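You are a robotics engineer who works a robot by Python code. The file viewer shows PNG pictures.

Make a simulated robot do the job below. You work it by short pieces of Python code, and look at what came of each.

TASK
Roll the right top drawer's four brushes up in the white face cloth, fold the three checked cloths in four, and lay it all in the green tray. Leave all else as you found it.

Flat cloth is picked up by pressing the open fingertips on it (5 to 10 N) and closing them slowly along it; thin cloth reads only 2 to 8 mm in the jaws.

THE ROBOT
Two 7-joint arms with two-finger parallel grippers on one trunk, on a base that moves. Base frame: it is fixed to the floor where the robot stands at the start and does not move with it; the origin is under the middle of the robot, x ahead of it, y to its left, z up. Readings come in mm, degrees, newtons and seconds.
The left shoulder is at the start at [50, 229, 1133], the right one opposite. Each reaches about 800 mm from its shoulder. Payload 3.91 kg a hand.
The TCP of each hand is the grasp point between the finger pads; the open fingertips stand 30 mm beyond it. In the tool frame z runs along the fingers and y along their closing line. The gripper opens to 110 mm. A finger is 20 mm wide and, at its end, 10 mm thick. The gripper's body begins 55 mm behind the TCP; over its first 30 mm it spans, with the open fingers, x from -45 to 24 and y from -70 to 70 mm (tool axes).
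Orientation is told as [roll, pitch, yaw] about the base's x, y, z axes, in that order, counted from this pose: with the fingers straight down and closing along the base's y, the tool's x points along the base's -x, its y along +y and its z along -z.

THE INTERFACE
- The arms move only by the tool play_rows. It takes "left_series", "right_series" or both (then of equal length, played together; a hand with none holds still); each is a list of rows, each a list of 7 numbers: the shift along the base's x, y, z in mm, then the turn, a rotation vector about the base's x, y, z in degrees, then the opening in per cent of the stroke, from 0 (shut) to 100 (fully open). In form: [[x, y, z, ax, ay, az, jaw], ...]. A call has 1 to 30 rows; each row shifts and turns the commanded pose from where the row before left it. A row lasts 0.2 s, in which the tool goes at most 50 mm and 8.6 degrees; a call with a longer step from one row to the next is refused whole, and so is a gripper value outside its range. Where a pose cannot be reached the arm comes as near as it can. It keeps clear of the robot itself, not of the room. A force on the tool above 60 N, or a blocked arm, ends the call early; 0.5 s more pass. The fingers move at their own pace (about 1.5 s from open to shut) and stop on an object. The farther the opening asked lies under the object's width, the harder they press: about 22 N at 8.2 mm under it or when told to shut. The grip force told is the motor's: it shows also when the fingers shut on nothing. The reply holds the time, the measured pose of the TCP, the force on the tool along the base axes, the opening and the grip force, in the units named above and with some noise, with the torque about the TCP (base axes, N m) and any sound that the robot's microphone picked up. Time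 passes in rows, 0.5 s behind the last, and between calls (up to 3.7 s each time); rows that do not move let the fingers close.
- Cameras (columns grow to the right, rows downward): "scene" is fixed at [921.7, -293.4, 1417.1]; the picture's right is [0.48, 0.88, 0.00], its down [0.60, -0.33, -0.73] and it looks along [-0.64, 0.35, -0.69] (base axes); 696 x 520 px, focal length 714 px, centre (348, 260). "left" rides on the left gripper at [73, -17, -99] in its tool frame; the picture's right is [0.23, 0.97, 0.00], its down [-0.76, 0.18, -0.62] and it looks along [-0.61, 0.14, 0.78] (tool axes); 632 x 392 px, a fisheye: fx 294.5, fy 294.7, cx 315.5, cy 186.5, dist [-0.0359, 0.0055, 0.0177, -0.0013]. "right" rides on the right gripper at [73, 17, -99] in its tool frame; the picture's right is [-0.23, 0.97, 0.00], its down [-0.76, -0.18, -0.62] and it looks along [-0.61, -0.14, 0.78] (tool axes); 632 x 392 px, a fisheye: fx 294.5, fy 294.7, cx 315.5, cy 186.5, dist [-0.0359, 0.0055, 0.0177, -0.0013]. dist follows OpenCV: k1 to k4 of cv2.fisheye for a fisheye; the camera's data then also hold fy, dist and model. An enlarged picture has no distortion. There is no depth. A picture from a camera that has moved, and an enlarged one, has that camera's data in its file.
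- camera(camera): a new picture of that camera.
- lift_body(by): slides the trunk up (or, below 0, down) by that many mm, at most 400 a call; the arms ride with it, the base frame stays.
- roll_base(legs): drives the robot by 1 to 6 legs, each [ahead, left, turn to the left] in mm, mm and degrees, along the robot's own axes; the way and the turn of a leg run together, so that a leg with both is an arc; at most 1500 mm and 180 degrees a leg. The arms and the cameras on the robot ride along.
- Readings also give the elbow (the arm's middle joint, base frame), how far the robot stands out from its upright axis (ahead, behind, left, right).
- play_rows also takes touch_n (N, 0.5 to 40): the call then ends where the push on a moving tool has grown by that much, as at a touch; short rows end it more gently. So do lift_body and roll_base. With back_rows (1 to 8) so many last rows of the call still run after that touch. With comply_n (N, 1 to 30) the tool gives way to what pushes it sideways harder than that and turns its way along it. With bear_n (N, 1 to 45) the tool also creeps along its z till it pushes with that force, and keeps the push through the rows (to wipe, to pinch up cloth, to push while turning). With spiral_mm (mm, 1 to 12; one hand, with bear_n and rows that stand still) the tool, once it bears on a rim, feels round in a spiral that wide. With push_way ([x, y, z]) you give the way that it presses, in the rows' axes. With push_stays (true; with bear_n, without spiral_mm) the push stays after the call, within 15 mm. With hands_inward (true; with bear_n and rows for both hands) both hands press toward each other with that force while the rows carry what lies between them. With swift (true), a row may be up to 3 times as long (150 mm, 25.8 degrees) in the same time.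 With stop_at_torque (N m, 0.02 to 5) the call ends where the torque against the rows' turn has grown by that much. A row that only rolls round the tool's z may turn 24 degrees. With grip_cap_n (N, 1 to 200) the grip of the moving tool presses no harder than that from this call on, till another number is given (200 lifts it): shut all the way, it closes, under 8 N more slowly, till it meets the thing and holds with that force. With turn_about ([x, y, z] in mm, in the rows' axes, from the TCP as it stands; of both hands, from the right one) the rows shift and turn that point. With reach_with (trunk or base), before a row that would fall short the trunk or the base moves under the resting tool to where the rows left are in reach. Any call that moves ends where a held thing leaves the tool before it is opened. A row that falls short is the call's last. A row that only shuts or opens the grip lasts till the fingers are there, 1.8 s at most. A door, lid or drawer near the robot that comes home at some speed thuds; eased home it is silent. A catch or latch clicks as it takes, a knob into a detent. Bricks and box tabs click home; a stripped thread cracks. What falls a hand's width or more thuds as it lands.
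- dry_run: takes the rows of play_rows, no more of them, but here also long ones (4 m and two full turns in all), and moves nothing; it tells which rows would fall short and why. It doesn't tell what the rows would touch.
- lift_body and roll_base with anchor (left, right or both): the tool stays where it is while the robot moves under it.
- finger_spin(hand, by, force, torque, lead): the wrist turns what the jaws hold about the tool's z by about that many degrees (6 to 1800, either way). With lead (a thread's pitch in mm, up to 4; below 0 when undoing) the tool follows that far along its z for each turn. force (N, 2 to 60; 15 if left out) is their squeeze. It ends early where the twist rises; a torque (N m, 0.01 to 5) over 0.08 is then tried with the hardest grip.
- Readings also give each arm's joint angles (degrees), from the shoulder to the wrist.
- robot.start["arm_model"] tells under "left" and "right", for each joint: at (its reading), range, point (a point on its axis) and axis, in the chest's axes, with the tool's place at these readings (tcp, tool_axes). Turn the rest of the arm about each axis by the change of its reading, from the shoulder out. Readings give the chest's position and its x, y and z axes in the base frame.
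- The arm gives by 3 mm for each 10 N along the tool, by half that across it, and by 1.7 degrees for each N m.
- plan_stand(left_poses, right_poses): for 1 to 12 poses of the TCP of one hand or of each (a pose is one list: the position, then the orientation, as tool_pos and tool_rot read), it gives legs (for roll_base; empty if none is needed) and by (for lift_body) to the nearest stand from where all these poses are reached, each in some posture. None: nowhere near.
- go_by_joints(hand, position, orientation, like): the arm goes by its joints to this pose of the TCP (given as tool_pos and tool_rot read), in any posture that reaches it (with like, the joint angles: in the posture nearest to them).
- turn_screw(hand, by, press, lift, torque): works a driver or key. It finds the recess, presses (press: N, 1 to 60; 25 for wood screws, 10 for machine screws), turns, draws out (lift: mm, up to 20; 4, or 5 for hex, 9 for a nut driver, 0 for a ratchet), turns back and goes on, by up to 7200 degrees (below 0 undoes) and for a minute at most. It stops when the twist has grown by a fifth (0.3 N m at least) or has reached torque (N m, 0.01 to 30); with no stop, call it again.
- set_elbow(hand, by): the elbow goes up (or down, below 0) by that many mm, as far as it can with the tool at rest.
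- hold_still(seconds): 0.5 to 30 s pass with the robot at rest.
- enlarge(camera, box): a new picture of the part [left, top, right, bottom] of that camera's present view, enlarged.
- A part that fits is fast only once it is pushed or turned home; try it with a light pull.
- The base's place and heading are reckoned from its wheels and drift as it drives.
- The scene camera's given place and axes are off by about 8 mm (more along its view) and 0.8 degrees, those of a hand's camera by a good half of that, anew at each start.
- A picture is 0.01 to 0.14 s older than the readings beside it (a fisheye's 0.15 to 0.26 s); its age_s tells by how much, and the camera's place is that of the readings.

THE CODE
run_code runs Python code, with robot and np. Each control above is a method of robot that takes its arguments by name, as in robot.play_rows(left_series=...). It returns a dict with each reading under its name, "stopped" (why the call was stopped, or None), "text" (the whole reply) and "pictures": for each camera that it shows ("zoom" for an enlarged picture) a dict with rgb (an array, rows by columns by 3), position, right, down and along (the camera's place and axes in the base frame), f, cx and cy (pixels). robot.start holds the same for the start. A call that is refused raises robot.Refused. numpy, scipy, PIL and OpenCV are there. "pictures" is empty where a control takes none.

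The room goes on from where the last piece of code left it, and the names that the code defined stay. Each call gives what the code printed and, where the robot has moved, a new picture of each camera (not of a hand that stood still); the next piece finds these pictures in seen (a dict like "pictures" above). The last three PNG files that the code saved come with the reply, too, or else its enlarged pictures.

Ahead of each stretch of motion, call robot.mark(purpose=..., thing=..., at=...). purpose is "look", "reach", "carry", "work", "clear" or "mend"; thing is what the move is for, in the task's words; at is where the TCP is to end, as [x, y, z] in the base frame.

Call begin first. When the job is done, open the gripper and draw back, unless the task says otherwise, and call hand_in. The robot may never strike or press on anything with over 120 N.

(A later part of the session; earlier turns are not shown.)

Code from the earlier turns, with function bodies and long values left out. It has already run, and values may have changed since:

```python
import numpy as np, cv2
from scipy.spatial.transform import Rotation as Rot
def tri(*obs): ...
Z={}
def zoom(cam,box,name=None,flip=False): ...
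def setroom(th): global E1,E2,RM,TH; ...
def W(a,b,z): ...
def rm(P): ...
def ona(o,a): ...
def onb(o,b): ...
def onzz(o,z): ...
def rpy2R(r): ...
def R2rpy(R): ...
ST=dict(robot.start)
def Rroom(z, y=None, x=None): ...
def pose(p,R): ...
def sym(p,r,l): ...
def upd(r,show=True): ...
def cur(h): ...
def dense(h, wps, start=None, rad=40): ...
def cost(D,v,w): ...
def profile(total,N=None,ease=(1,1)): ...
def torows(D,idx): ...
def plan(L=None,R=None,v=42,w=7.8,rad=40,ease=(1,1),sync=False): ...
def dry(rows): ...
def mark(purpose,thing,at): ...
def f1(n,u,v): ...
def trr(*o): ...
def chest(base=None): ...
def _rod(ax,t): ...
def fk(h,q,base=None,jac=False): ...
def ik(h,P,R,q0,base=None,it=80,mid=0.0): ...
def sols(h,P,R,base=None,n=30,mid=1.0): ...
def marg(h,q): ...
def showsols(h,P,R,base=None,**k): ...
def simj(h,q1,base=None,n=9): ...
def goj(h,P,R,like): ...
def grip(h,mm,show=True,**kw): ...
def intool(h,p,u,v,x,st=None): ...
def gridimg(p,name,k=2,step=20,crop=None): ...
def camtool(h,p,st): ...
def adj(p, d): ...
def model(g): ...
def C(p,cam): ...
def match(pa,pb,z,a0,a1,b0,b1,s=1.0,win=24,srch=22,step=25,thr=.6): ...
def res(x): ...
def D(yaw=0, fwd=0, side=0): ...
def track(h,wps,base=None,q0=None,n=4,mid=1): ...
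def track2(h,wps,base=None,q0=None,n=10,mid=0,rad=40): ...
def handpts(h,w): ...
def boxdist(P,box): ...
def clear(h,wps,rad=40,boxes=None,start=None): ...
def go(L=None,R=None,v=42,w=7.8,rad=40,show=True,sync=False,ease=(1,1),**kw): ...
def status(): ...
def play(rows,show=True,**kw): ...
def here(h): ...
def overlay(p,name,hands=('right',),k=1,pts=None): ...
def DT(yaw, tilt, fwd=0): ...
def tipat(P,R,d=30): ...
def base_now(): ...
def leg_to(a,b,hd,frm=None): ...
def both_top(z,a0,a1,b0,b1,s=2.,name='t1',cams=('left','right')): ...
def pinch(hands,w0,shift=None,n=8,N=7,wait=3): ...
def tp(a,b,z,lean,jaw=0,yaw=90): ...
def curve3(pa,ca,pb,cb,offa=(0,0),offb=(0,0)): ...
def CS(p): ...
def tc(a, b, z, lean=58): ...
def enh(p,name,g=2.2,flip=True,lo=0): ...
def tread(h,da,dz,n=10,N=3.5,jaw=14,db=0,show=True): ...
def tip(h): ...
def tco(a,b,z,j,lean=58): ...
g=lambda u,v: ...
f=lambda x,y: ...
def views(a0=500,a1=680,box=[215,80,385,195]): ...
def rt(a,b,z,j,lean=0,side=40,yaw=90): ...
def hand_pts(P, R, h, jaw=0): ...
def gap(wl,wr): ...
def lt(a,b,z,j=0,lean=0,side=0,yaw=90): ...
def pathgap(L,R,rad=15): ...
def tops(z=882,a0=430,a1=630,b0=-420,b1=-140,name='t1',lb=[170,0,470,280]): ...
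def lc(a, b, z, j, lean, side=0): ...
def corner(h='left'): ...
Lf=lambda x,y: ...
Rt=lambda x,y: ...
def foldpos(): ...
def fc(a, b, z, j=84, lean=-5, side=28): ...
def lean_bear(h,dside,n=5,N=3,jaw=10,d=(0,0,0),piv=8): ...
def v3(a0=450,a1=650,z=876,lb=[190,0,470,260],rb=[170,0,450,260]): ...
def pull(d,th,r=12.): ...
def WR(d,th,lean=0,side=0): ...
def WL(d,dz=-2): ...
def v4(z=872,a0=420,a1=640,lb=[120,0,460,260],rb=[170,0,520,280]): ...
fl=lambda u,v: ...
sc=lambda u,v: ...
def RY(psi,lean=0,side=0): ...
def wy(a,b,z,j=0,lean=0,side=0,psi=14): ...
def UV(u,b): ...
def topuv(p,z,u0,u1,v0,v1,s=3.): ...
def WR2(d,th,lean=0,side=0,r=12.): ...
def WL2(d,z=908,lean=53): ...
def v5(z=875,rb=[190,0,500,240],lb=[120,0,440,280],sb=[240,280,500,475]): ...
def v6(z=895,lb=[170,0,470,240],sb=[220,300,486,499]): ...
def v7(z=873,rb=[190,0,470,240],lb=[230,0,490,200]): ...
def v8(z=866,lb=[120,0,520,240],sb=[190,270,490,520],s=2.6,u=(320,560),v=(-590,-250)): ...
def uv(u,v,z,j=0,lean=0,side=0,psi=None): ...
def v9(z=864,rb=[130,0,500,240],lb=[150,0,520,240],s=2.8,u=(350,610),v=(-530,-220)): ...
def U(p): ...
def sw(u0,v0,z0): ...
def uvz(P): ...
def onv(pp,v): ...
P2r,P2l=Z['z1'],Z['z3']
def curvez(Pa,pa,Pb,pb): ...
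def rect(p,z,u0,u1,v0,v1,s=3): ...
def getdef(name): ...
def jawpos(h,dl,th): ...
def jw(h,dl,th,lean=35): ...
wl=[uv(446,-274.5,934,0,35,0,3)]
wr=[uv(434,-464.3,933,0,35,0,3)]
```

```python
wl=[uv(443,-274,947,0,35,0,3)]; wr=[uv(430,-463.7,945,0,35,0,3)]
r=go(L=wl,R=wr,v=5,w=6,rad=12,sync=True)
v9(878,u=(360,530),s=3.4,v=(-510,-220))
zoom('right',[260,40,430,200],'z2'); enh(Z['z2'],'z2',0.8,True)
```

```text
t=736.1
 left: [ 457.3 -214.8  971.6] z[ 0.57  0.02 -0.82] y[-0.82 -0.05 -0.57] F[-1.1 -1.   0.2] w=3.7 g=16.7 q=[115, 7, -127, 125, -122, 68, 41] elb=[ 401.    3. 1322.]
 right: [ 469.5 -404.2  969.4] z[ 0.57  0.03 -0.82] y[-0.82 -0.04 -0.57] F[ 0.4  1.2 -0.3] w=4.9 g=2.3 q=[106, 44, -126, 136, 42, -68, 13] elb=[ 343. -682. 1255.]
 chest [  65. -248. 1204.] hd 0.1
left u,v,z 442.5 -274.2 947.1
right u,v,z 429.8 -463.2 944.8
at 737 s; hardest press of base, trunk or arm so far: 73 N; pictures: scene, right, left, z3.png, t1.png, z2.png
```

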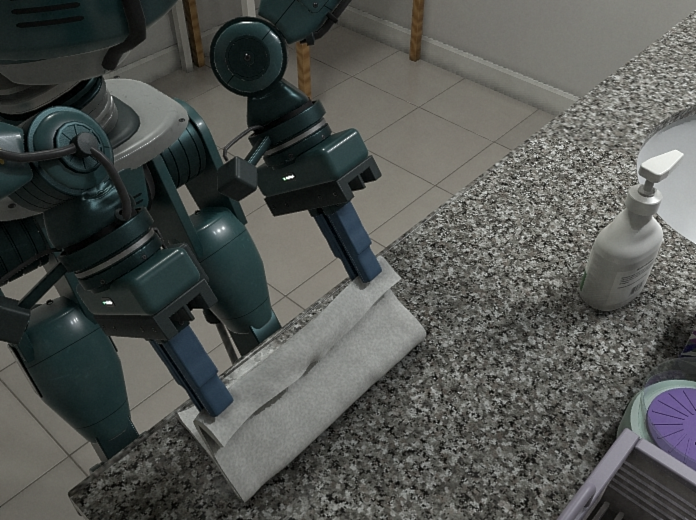

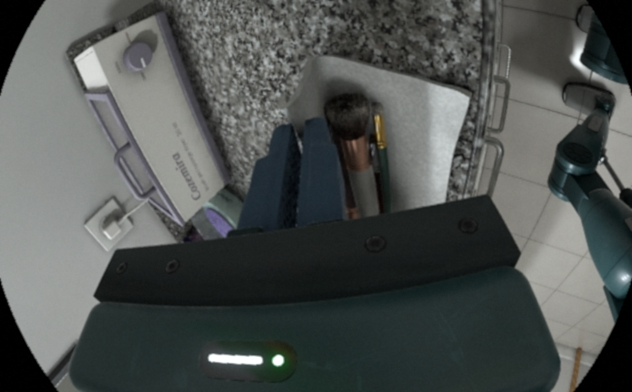

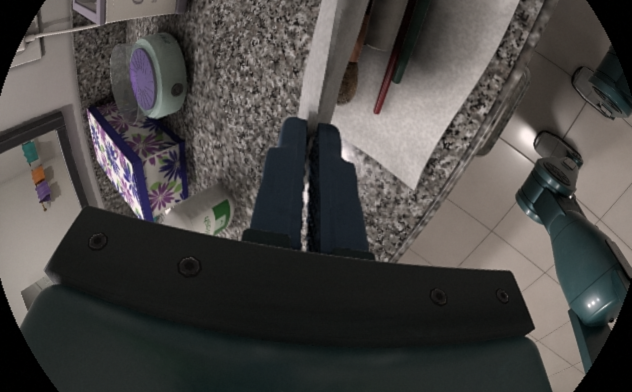

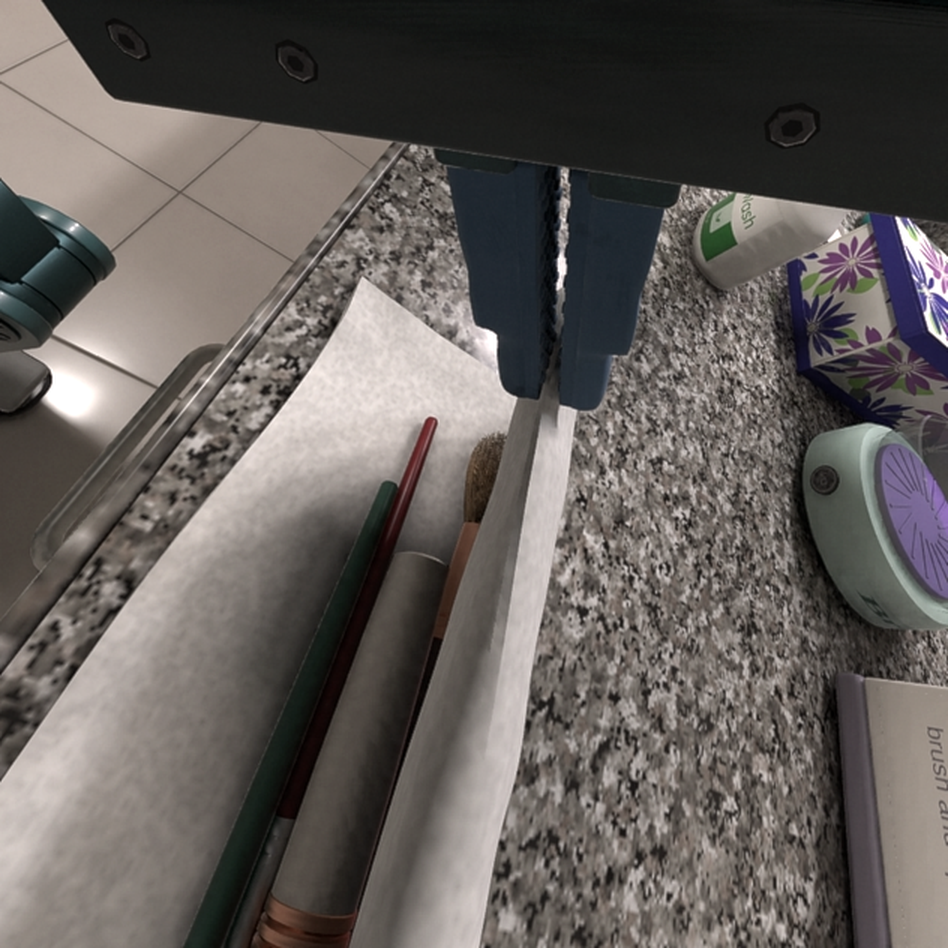

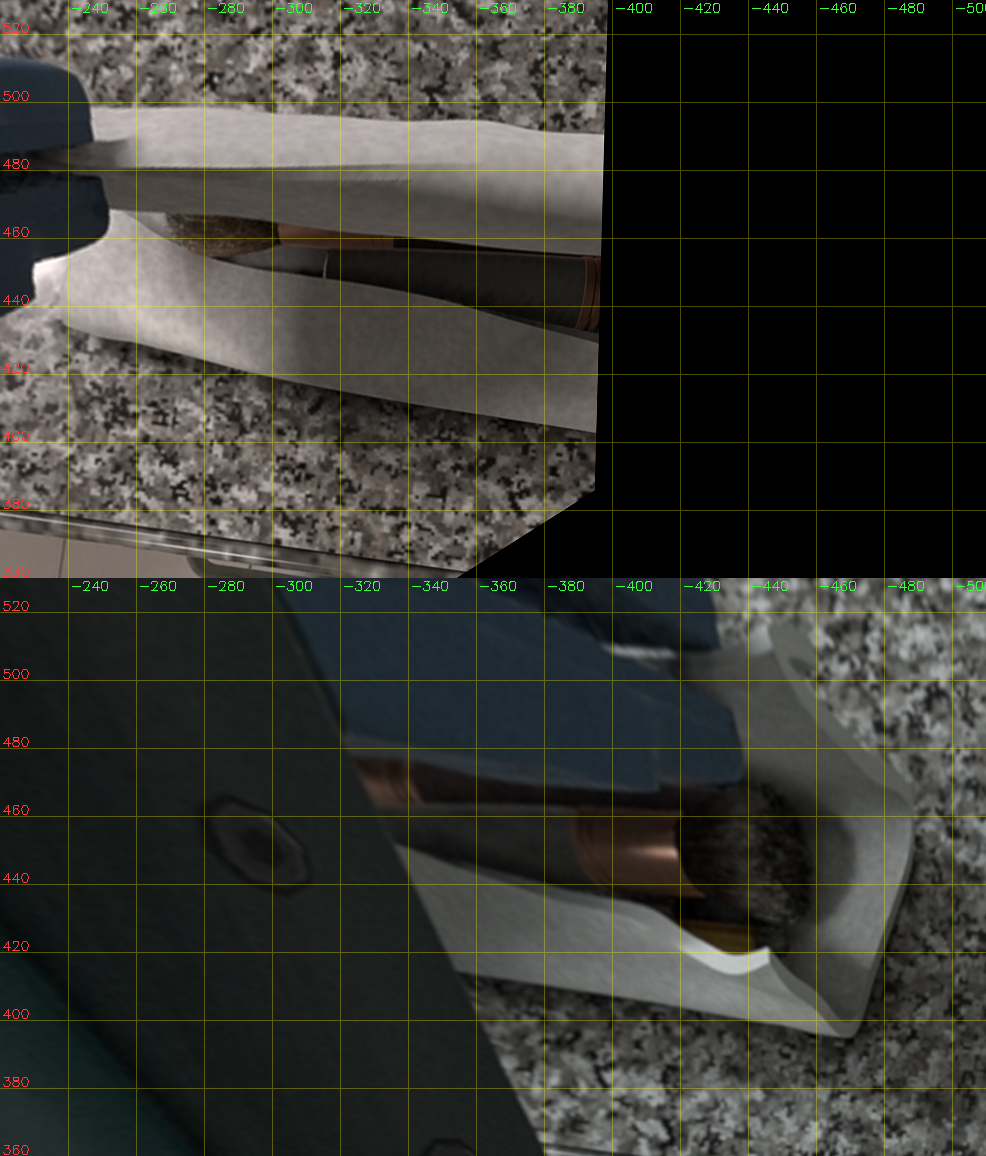

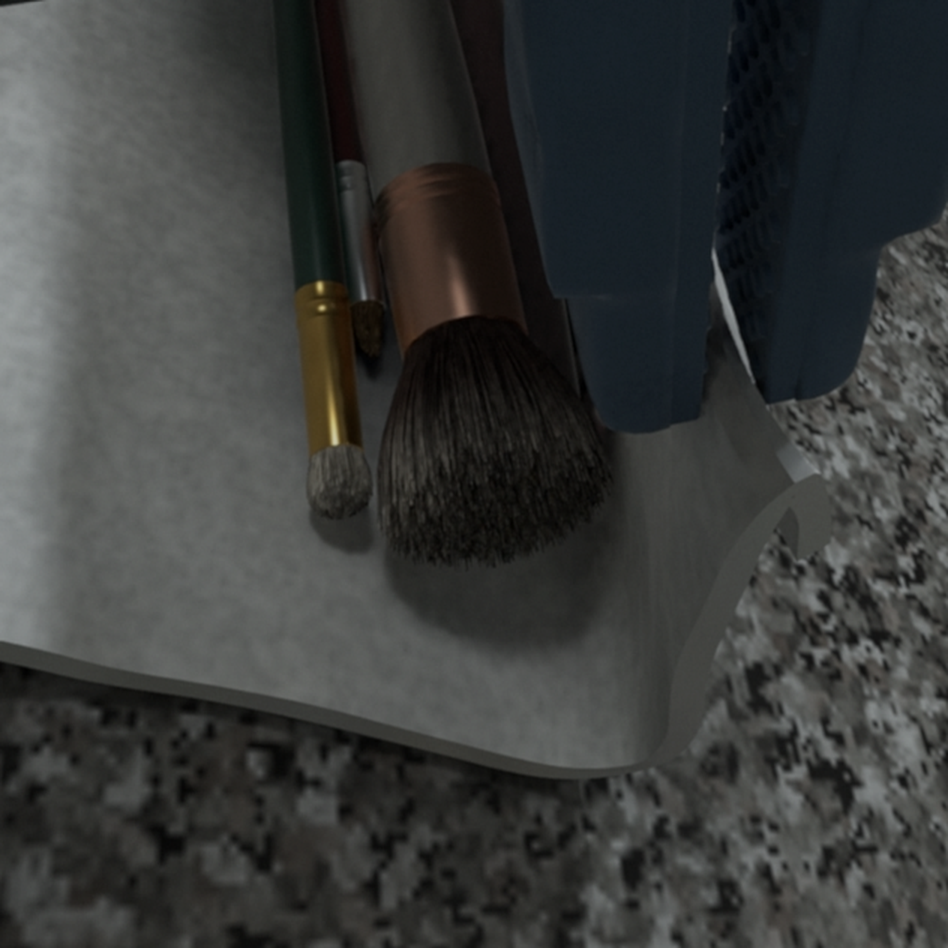

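```python
for n in ['fk','ik','sols','showsols','track2','gap','pathgap','dry','base_now','D','wy','lean_bear','goj','clear']:
    d=getdef(n); print(d[-1] if d else n+' ?'); print()
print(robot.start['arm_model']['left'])
v9(866,u=(340,530),s=3.2,v=(-510,-210))
```

```text
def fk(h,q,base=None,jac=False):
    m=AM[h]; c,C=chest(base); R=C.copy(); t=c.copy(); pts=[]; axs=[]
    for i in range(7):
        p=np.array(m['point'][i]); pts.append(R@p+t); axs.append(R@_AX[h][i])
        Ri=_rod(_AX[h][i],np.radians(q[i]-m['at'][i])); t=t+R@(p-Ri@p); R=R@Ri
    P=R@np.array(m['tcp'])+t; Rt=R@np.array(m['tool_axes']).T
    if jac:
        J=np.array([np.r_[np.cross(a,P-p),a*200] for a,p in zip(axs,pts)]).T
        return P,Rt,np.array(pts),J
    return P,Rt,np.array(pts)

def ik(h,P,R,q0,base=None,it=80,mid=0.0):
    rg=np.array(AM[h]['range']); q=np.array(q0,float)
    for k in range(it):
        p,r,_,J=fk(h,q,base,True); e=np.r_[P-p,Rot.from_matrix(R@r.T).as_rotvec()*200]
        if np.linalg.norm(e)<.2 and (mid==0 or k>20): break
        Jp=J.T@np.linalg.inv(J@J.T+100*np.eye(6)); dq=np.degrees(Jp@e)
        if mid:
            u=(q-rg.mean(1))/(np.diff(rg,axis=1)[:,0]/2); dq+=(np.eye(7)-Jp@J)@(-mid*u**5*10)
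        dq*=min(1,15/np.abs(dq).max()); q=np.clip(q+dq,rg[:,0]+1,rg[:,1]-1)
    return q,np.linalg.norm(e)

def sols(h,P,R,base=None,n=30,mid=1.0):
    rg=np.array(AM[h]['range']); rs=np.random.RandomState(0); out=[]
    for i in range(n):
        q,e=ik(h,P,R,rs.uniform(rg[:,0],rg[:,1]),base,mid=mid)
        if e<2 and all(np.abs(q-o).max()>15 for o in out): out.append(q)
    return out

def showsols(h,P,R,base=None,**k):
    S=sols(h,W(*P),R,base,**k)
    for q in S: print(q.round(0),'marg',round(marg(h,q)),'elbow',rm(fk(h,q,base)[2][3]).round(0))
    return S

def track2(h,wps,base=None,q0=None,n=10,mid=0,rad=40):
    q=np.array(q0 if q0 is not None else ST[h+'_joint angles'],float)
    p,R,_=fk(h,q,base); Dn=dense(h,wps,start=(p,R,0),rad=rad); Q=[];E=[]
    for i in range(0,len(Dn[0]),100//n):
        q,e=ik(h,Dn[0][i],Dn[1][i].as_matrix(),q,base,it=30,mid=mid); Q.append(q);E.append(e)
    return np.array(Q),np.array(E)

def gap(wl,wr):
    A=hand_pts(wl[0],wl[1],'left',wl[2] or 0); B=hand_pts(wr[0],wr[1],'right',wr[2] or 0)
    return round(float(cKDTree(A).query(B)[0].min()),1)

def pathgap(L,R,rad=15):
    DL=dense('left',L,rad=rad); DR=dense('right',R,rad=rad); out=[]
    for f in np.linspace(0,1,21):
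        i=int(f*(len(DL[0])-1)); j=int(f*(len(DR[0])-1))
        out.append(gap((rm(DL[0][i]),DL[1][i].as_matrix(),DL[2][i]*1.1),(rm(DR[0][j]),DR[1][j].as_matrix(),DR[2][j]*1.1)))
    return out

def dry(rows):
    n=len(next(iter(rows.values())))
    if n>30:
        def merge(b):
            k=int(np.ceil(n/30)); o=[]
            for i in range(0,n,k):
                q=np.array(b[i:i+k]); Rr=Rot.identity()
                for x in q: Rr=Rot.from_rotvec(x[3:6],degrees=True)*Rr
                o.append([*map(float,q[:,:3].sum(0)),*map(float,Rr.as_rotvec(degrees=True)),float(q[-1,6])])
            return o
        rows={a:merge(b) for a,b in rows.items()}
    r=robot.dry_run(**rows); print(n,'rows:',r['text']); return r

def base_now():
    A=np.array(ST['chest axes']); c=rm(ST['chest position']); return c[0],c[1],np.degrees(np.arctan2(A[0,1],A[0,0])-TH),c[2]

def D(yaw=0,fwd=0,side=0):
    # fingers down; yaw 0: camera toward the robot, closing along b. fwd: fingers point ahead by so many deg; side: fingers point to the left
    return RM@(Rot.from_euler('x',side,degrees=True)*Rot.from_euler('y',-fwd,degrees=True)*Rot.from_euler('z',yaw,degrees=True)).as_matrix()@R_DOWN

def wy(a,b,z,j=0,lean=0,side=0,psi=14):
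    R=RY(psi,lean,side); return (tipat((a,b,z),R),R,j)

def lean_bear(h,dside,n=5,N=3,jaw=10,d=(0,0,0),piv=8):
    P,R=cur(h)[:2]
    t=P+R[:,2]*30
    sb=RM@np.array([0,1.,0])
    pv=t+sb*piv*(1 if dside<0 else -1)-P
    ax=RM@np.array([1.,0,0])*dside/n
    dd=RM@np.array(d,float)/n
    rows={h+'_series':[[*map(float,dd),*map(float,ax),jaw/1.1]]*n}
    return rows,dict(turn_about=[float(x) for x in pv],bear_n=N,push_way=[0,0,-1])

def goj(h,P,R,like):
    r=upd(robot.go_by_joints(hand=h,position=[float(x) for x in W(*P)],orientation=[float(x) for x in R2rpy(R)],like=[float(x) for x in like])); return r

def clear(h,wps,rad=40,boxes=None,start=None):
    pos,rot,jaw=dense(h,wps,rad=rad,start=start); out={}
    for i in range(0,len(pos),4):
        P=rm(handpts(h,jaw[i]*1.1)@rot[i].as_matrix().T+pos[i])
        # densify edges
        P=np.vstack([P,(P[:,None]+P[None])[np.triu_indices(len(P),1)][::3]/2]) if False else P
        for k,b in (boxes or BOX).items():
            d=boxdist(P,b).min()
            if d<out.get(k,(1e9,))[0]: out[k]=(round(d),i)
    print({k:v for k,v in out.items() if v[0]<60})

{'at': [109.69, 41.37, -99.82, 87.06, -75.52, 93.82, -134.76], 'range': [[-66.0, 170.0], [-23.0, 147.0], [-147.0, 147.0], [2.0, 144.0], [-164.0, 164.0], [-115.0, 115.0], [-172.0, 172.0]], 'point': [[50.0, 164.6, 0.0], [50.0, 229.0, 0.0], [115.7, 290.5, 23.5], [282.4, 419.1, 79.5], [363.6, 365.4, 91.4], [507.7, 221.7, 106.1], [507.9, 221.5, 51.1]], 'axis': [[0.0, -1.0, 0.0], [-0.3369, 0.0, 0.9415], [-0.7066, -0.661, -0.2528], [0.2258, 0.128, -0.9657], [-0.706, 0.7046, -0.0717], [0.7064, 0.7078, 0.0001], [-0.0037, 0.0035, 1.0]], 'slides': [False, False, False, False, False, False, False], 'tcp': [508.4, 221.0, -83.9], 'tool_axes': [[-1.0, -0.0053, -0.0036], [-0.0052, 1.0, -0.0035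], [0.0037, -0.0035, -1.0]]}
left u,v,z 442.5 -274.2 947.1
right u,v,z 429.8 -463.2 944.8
at 737 s; hardest press of base, trunk or arm so far: 73 N; pictures: z1.png, z3.png, t1.png
```

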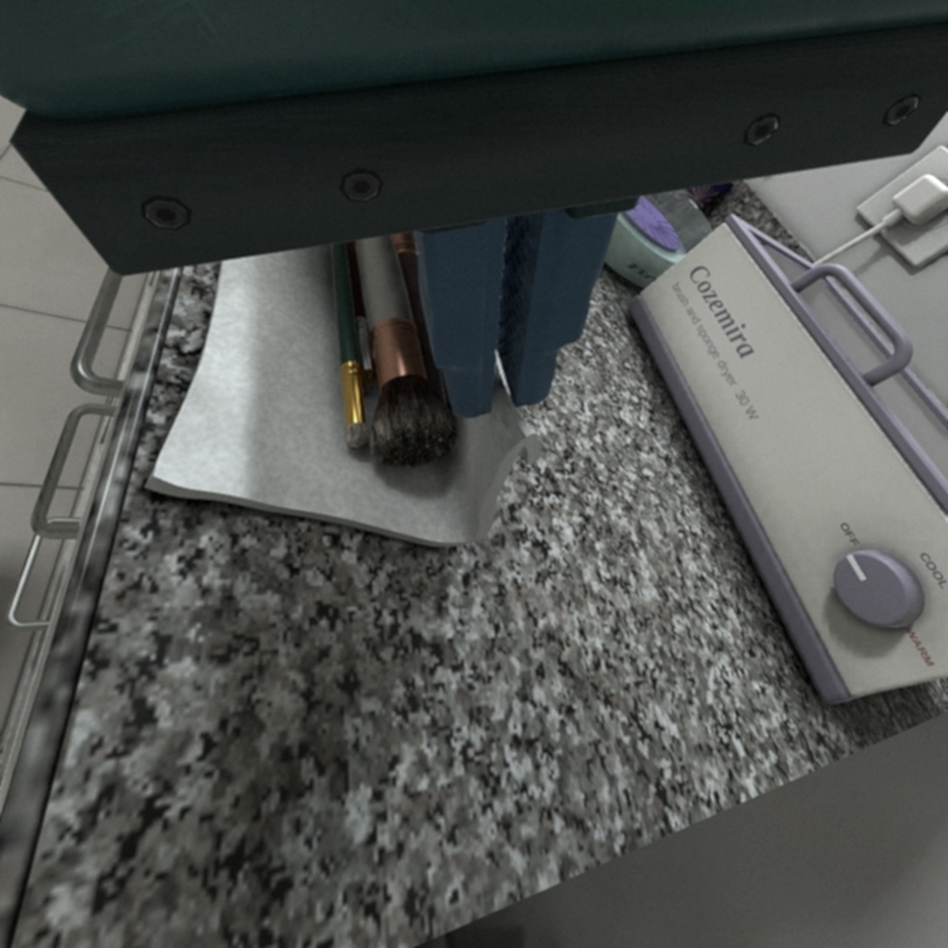

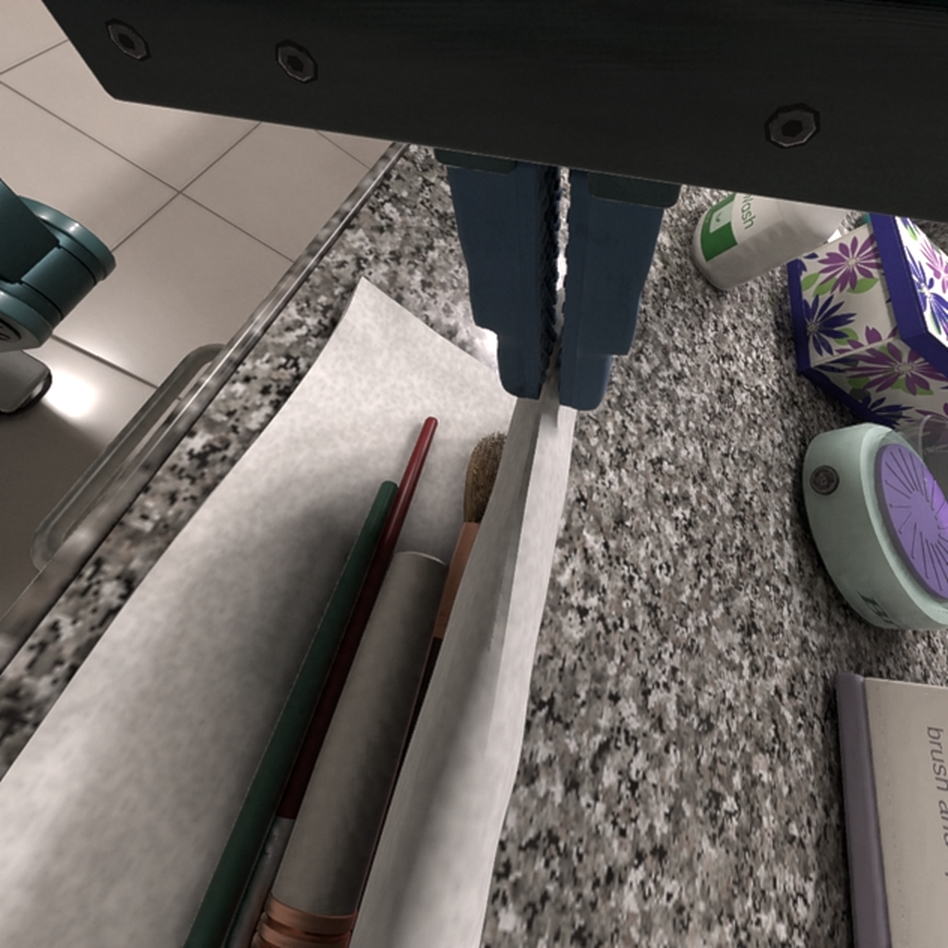

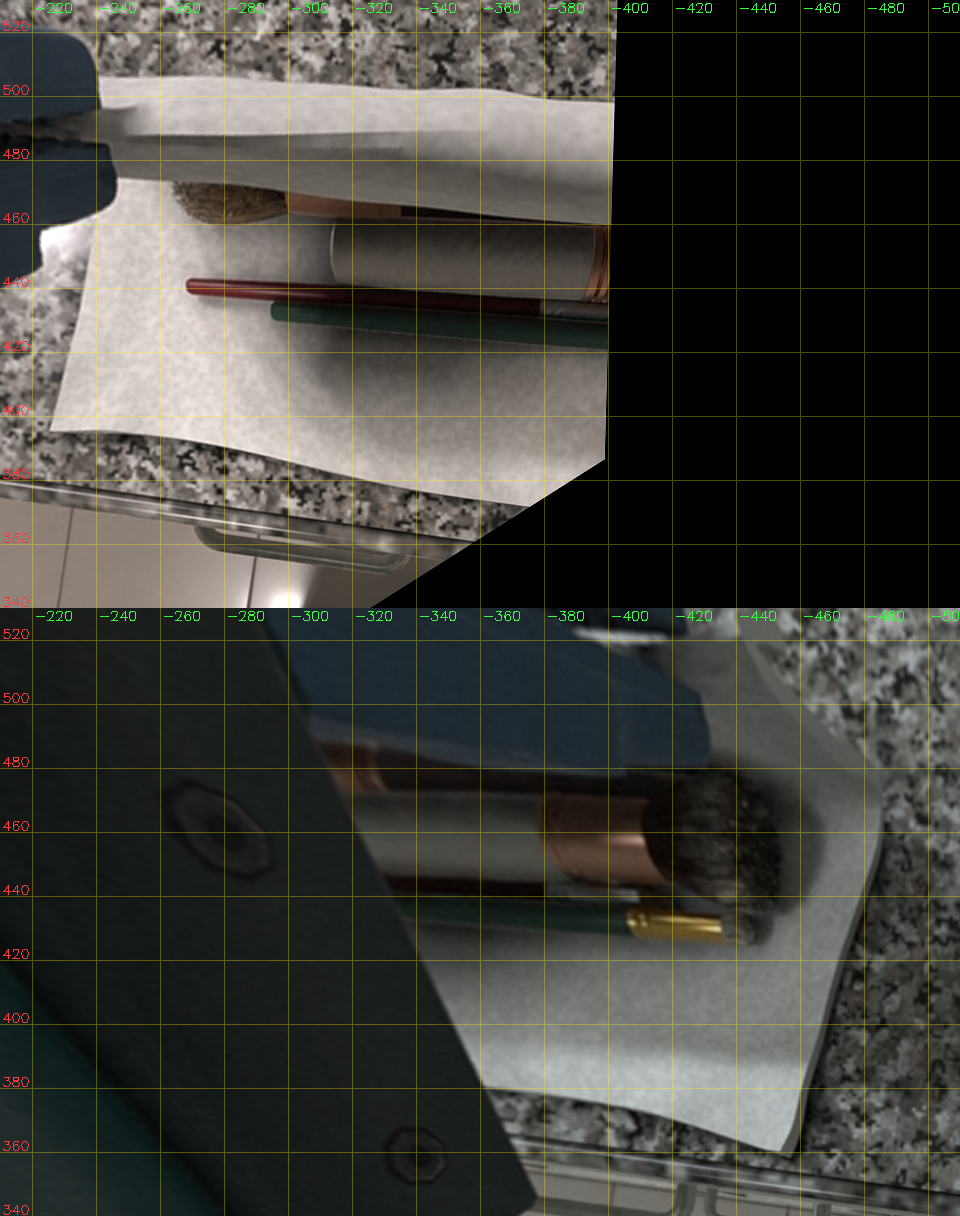

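```python
def Rl(psi,lean,side=0): return RY(psi,lean,side)
B0=base_now(); print(B0)
qs={h:np.array(ST[h+'_joint angles'],float) for h in('left','right')}
for zc in (1204,1283):
  for a in (450,490,530):
    for h,b in(('left',-230),('right',-395)):
        base=(B0[0],B0[1],B0[2],zc)
        q=qs[h].copy(); out=[]
        for lean in list(range(35,-75,-5)):
            R=RY(0,lean); P=W(*tipat((a,b,875),R))
            q,e=ik(h,P,R,q,base,it=60,mid=0.5)
            out.append((lean,e,q.copy()))
        ok=[o for o in out if o[1]<1]
        print(zc,a,h,'min lean',ok[-1][0],ok[-1][2].round(0))
```

```text
(np.float64(65.22320948436077), np.float64(-247.83523346077973), np.float64(0.10464717636106724), np.float64(1203.6))
1204 450 left min lean -55 [  74.   -4. -106.   36.  -52.  111.  -49.]
1204 450 right min lean -55 [  74.   18. -102.   55.  121. -111.  -51.]
1204 490 left min lean -45 [  76.   -5. -103.   32.  -60.  107.  -51.]
1204 490 right min lean -50 [  75.   13. -100.   44.  116. -113.  -57.]
1204 530 left min lean -35 [  77.   -6. -100.   30.  -68.  103.  -53.]
1204 530 right min lean -40 [  77.   12.  -98.   42.  109. -108.  -59.]
1283 450 left min lean -50 [ 64. -11. -98.  20. -70. 107. -58.]
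1283 450 right min lean -55 [  64.   10.  -98.   36.  109. -111.  -62.]
1283 490 left min lean -40 [ 67. -10. -97.  21. -75. 102. -58.]
1283 490 right min lean -50 [  64.   -0.  -89.   15.   95. -113.  -73.]
1283 530 left min lean -30 [ 69. -10. -95.  22. -81.  95. -58.]
1283 530 right min lean -40 [  66.   -1.  -85.   14.   90. -107.  -74.]
at 737 s; hardest press of base, trunk or arm so far: 73 N; pictures: none, as the robot has not moved
```

```python
def RT(psi,lean,side):
    # side tilt first (about the closing line), then turn about the roll's axis
    return RM@(Rot.from_euler('z',psi,degrees=True)*Rot.from_euler('y',-lean,degrees=True)*Rot.from_euler('x',side,degrees=True)).as_matrix()@RM.T@D(90)
for zc in (1130,1204):
 for a in (460,500,540):
  for sd in (0,20,35):
    res=[]
    for h,b,sg in(('left',-230,-1),('right',-395,1)):
        base=(B0[0],B0[1],B0[2],zc)
        q=qs[h].copy(); out=[]
        for lean in list(range(35,-100,-5)):
            R=RT(0,lean,sg*sd); P=W(*tipat((a,b,880),R))
            q,e=ik(h,P,R,q,base,it=50,mid=0.5)
            out.append((lean,e,q.copy()))
        ok=[o for o in out if o[1]<1]
        res.append((h,ok[-1][0],ok[-1][2].round(0).astype(int).tolist()))
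    print(zc,a,sd,res)
```

```text
1130 460 0 [('left', -55, [84, -1, -108, 45, -42, 113, -43]), ('right', -50, [85, 23, -103, 67, 126, -111, -44])]
1130 460 20 [('left', -70, [75, 7, -101, 42, -31, 112, -38]), ('right', -60, [74, 30, -89, 62, 133, -112, -40])]
1130 460 35 [('left', -90, [66, 11, -93, 39, -20, 112, -25]), ('right', -70, [62, 33, -74, 60, 137, -113, -32])]
1130 500 0 [('left', -45, [86, -3, -106, 39, -50, 111, -47]), ('right', -45, [86, 19, -102, 57, 122, -112, -50])]
1130 500 20 [('left', -60, [78, 2, -100, 31, -38, 113, -45]), ('right', -50, [77, 27, -88, 57, 127, -110, -46])]
1130 500 35 [('left', -75, [71, 6, -93, 29, -28, 113, -36]), ('right', -60, [67, 30, -75, 52, 131, -112, -40])]
1130 540 0 [('left', -35, [87, -4, -104, 34, -59, 107, -50]), ('right', -40, [86, 14, -101, 46, 117, -113, -56])]
1130 540 20 [('left', -45, [82, 3, -97, 33, -48, 105, -49]), ('right', -45, [79, 21, -88, 44, 122, -112, -54])]
1130 540 35 [('left', -60, [75, 1, -91, 19, -38, 112, -47]), ('right', -50, [71, 26, -75, 44, 125, -110, -49])]
1204 460 0 [('left', -55, [74, -7, -105, 30, -53, 113, -51]), ('right', -55, [75, 17, -102, 52, 121, -113, -53])]
1204 460 20 [('left', -65, [68, 2, -99, 31, -42, 110, -47]), ('right', -60, [66, 24, -88, 51, 126, -111, -49])]
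1204 460 35 [('left', -80, [61, 4, -93, 24, -32, 113, -41]), ('right', -70, [57, 26, -75, 45, 130, -114, -44])]
1204 500 0 [('left', -45, [75, -9, -102, 25, -62, 110, -55]), ('right', -45, [77, 16, -100, 49, 114, -109, -55])]
1204 500 20 [('left', -55, [71, -2, -96, 22, -50, 109, -54]), ('right', -55, [69, 18, -87, 37, 121, -114, -57])]
1204 500 35 [('left', -65, [66, 2, -90, 20, -41, 109, -50]), ('right', -60, [62, 22, -75, 37, 124, -113, -52])]
1204 540 0 [('left', -35, [77, -10, -98, 20, -71, 106, -58]), ('right', -40, [77, 10, -97, 36, 108, -110, -62])]
1204 540 20 [('left', -40, [74, 2, -93, 32, -58, 99, -54]), ('right', -45, [71, 15, -84, 32, 114, -110, -63])]
1204 540 35 [('left', -50, [69, 3, -87, 22, -49, 101, -56]), ('right', -50, [66, 18, -73, 28, 117, -111, -61])]
at 737 s; hardest press of base, trunk or arm so far: 73 N; pictures: none, as the robot has not moved
```

```python
wl=[uv(470,-276,953,0,25,0,3),uv(522,-277,938,0,8,0,3),uv(560,-278,897,0,0,0,3),uv(554,-278,869,0,0,0,3)]
wr=[uv(455,-465,945,0,25,0,3),uv(502,-466,934,0,8,0,3),uv(539,-467,897,0,0,0,3),uv(533,-467,870,0,0,0,3)]
mark('mend','face cloth: lay the far edge back flat',wr[-1][0])
r=go(L=wl,R=wr,v=20,w=6,rad=18,sync=True,show=False)
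r=grip('both',29,show=False)
wl=[uv(552,-277,915,29,0,0,2),uv(480,-262,925,29,0,0,0),uv(421,-250,905,29,0,0,-1.5)]
wr=[uv(531,-466,918,29,0,0,2),uv(455,-450,928,29,0,0,0),uv(390,-437,905,29,0,0,-1.5)]
mark('reach','face cloth: near corners',uv(390,-437,865,29,0,0,-1.5)[0])
r=go(L=wl,R=wr,v=30,w=6,rad=25,sync=True)
v9(863,u=(335,620),v=(-520,-200),s=2.5)
```

```text
t=742.4
 left: [ 449.8 -193.7  935.3] z[ 0.01  0.   -1.  ] y[-1.    0.02 -0.01] F[-0.8  0.4  0.2] w=28.7 g=0.1 q=[107, 18, -124, 109, -83, 58, -7] elb=[ 405.   59. 1281.]
 right: [ 443.8 -382.7  935.2] z[ 0.  0. -1.] y[-1.    0.02  0.  ] F[ 0.3 -0.2  0.2] w=28.7 g=0.0 q=[105, 35, -123, 118, 90, -63, -10] elb=[ 372. -641. 1262.]
 chest [  65. -248. 1203.] hd 0.1
left u,v,z 420.9 -250.7 905.3
right u,v,z 390.1 -437.3 905.2
at 742 s; hardest press of base, trunk or arm so far: 73 N; pictures: scene, right, left, z1.png, z3.png, t1.png
```

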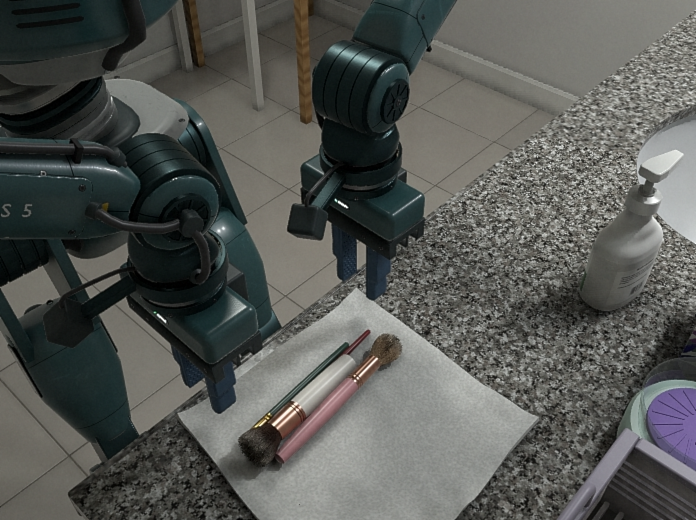

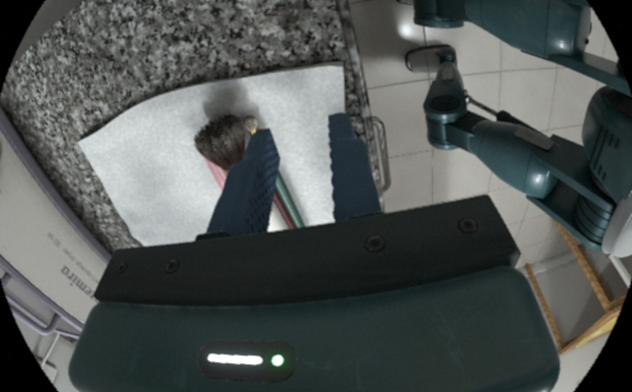

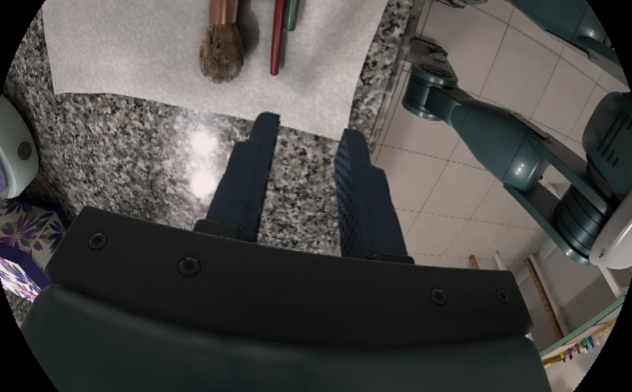

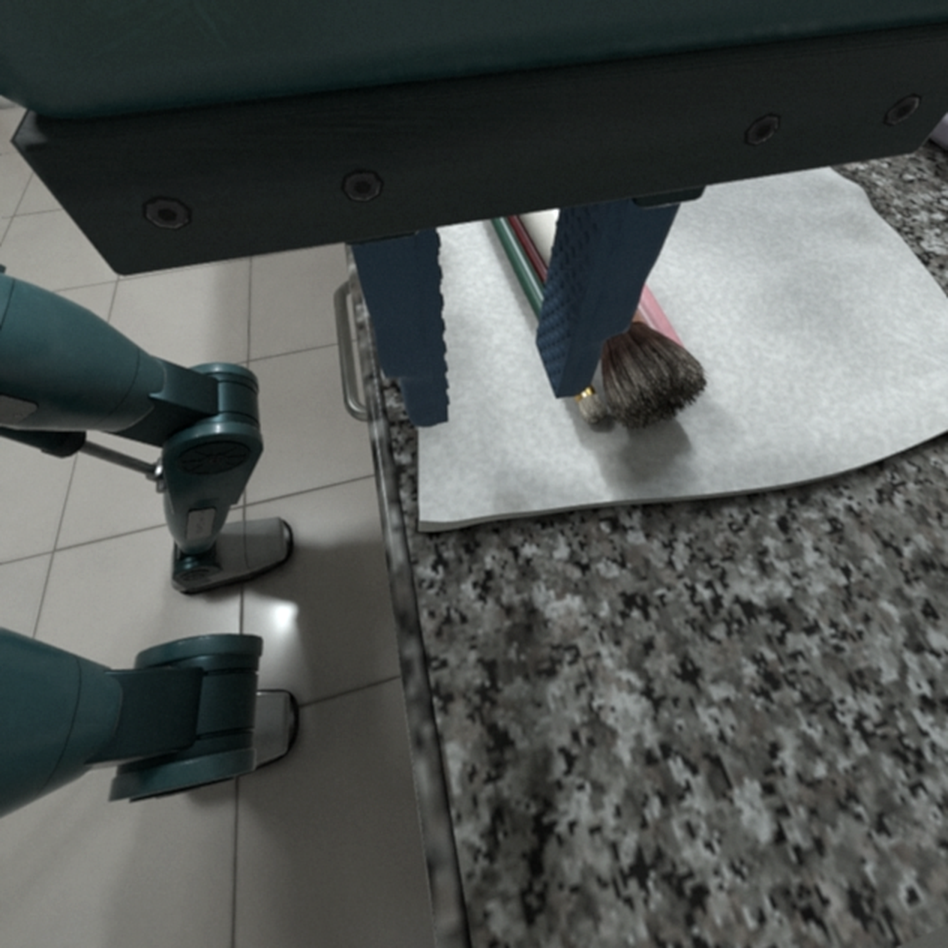

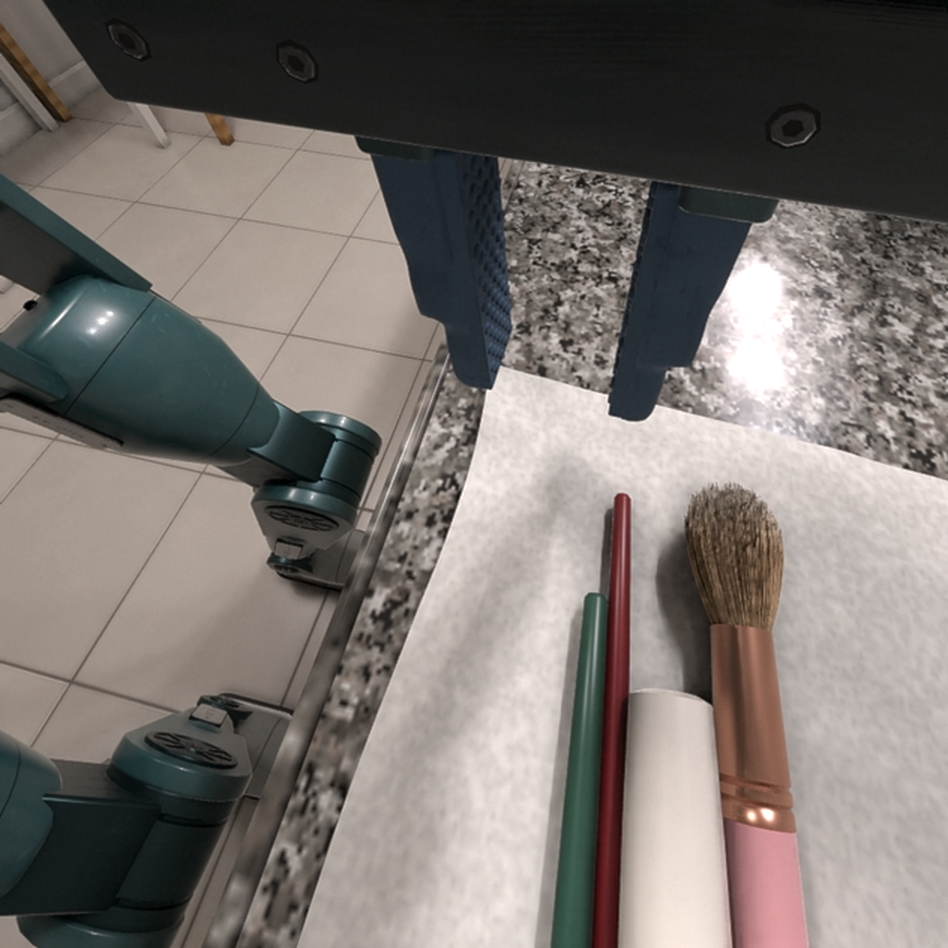

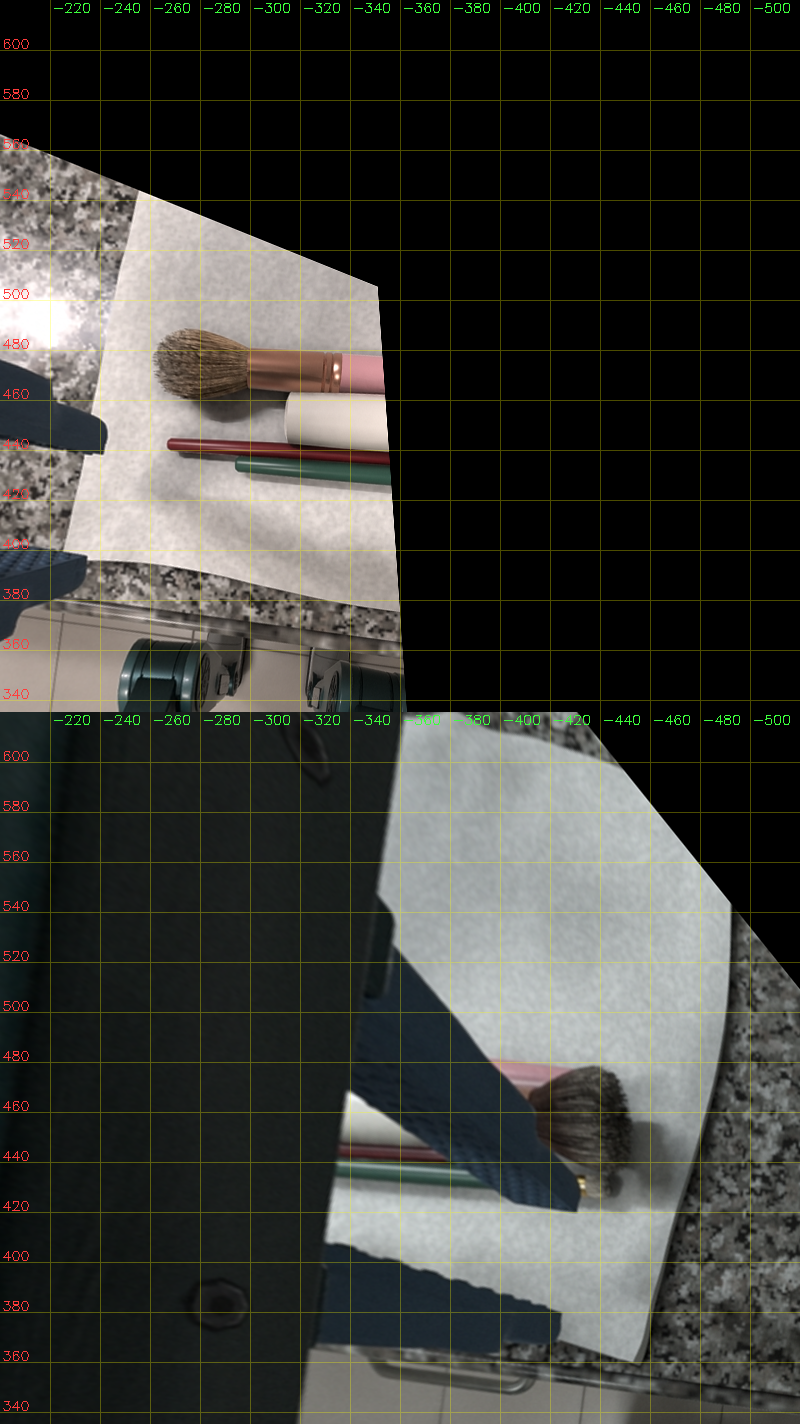

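```python
dn=np.array([np.cos(np.radians(-1.5)),np.sin(np.radians(-1.5)),0])
r=go(L=[uv(421.5,-251,864,29,0,0,-1.5)],R=[uv(390.5,-437,865,29,0,0,-1.5)],v=18,sync=True,show=False)
r=pinch(['left','right'],29,shift=11*dn,n=9,N=6,wait=2)
v9(863,u=(335,520),v=(-520,-200),s=3)
```

```text
t=746.3
 left: [ 461.2 -194.   891.8] z[ 0. -0. -1.] y[-1.    0.03 -0.  ] F[-2.4  0.5  6.5] w=4.1 g=21.6 q=[101, 16, -126, 104, -87, 55, -8] elb=[ 414.   51. 1250.]
 right: [ 454.4 -381.8  892.2] z[ 0.  0. -1.] y[-1.    0.03 -0.  ] F[-1.6 -0.5  6.3] w=4.2 g=16.3 q=[99, 33, -125, 112, 86, -60, -10] elb=[ 383. -631. 1234.]
 chest [  64. -248. 1203.] hd 0.1
left u,v,z 431.9 -252.6 861.8
right u,v,z 400.8 -437.8 862.2
at 747 s; hardest press of base, trunk or arm so far: 73 N; pictures: scene, right, left, z1.png, z3.png, t1.png
```

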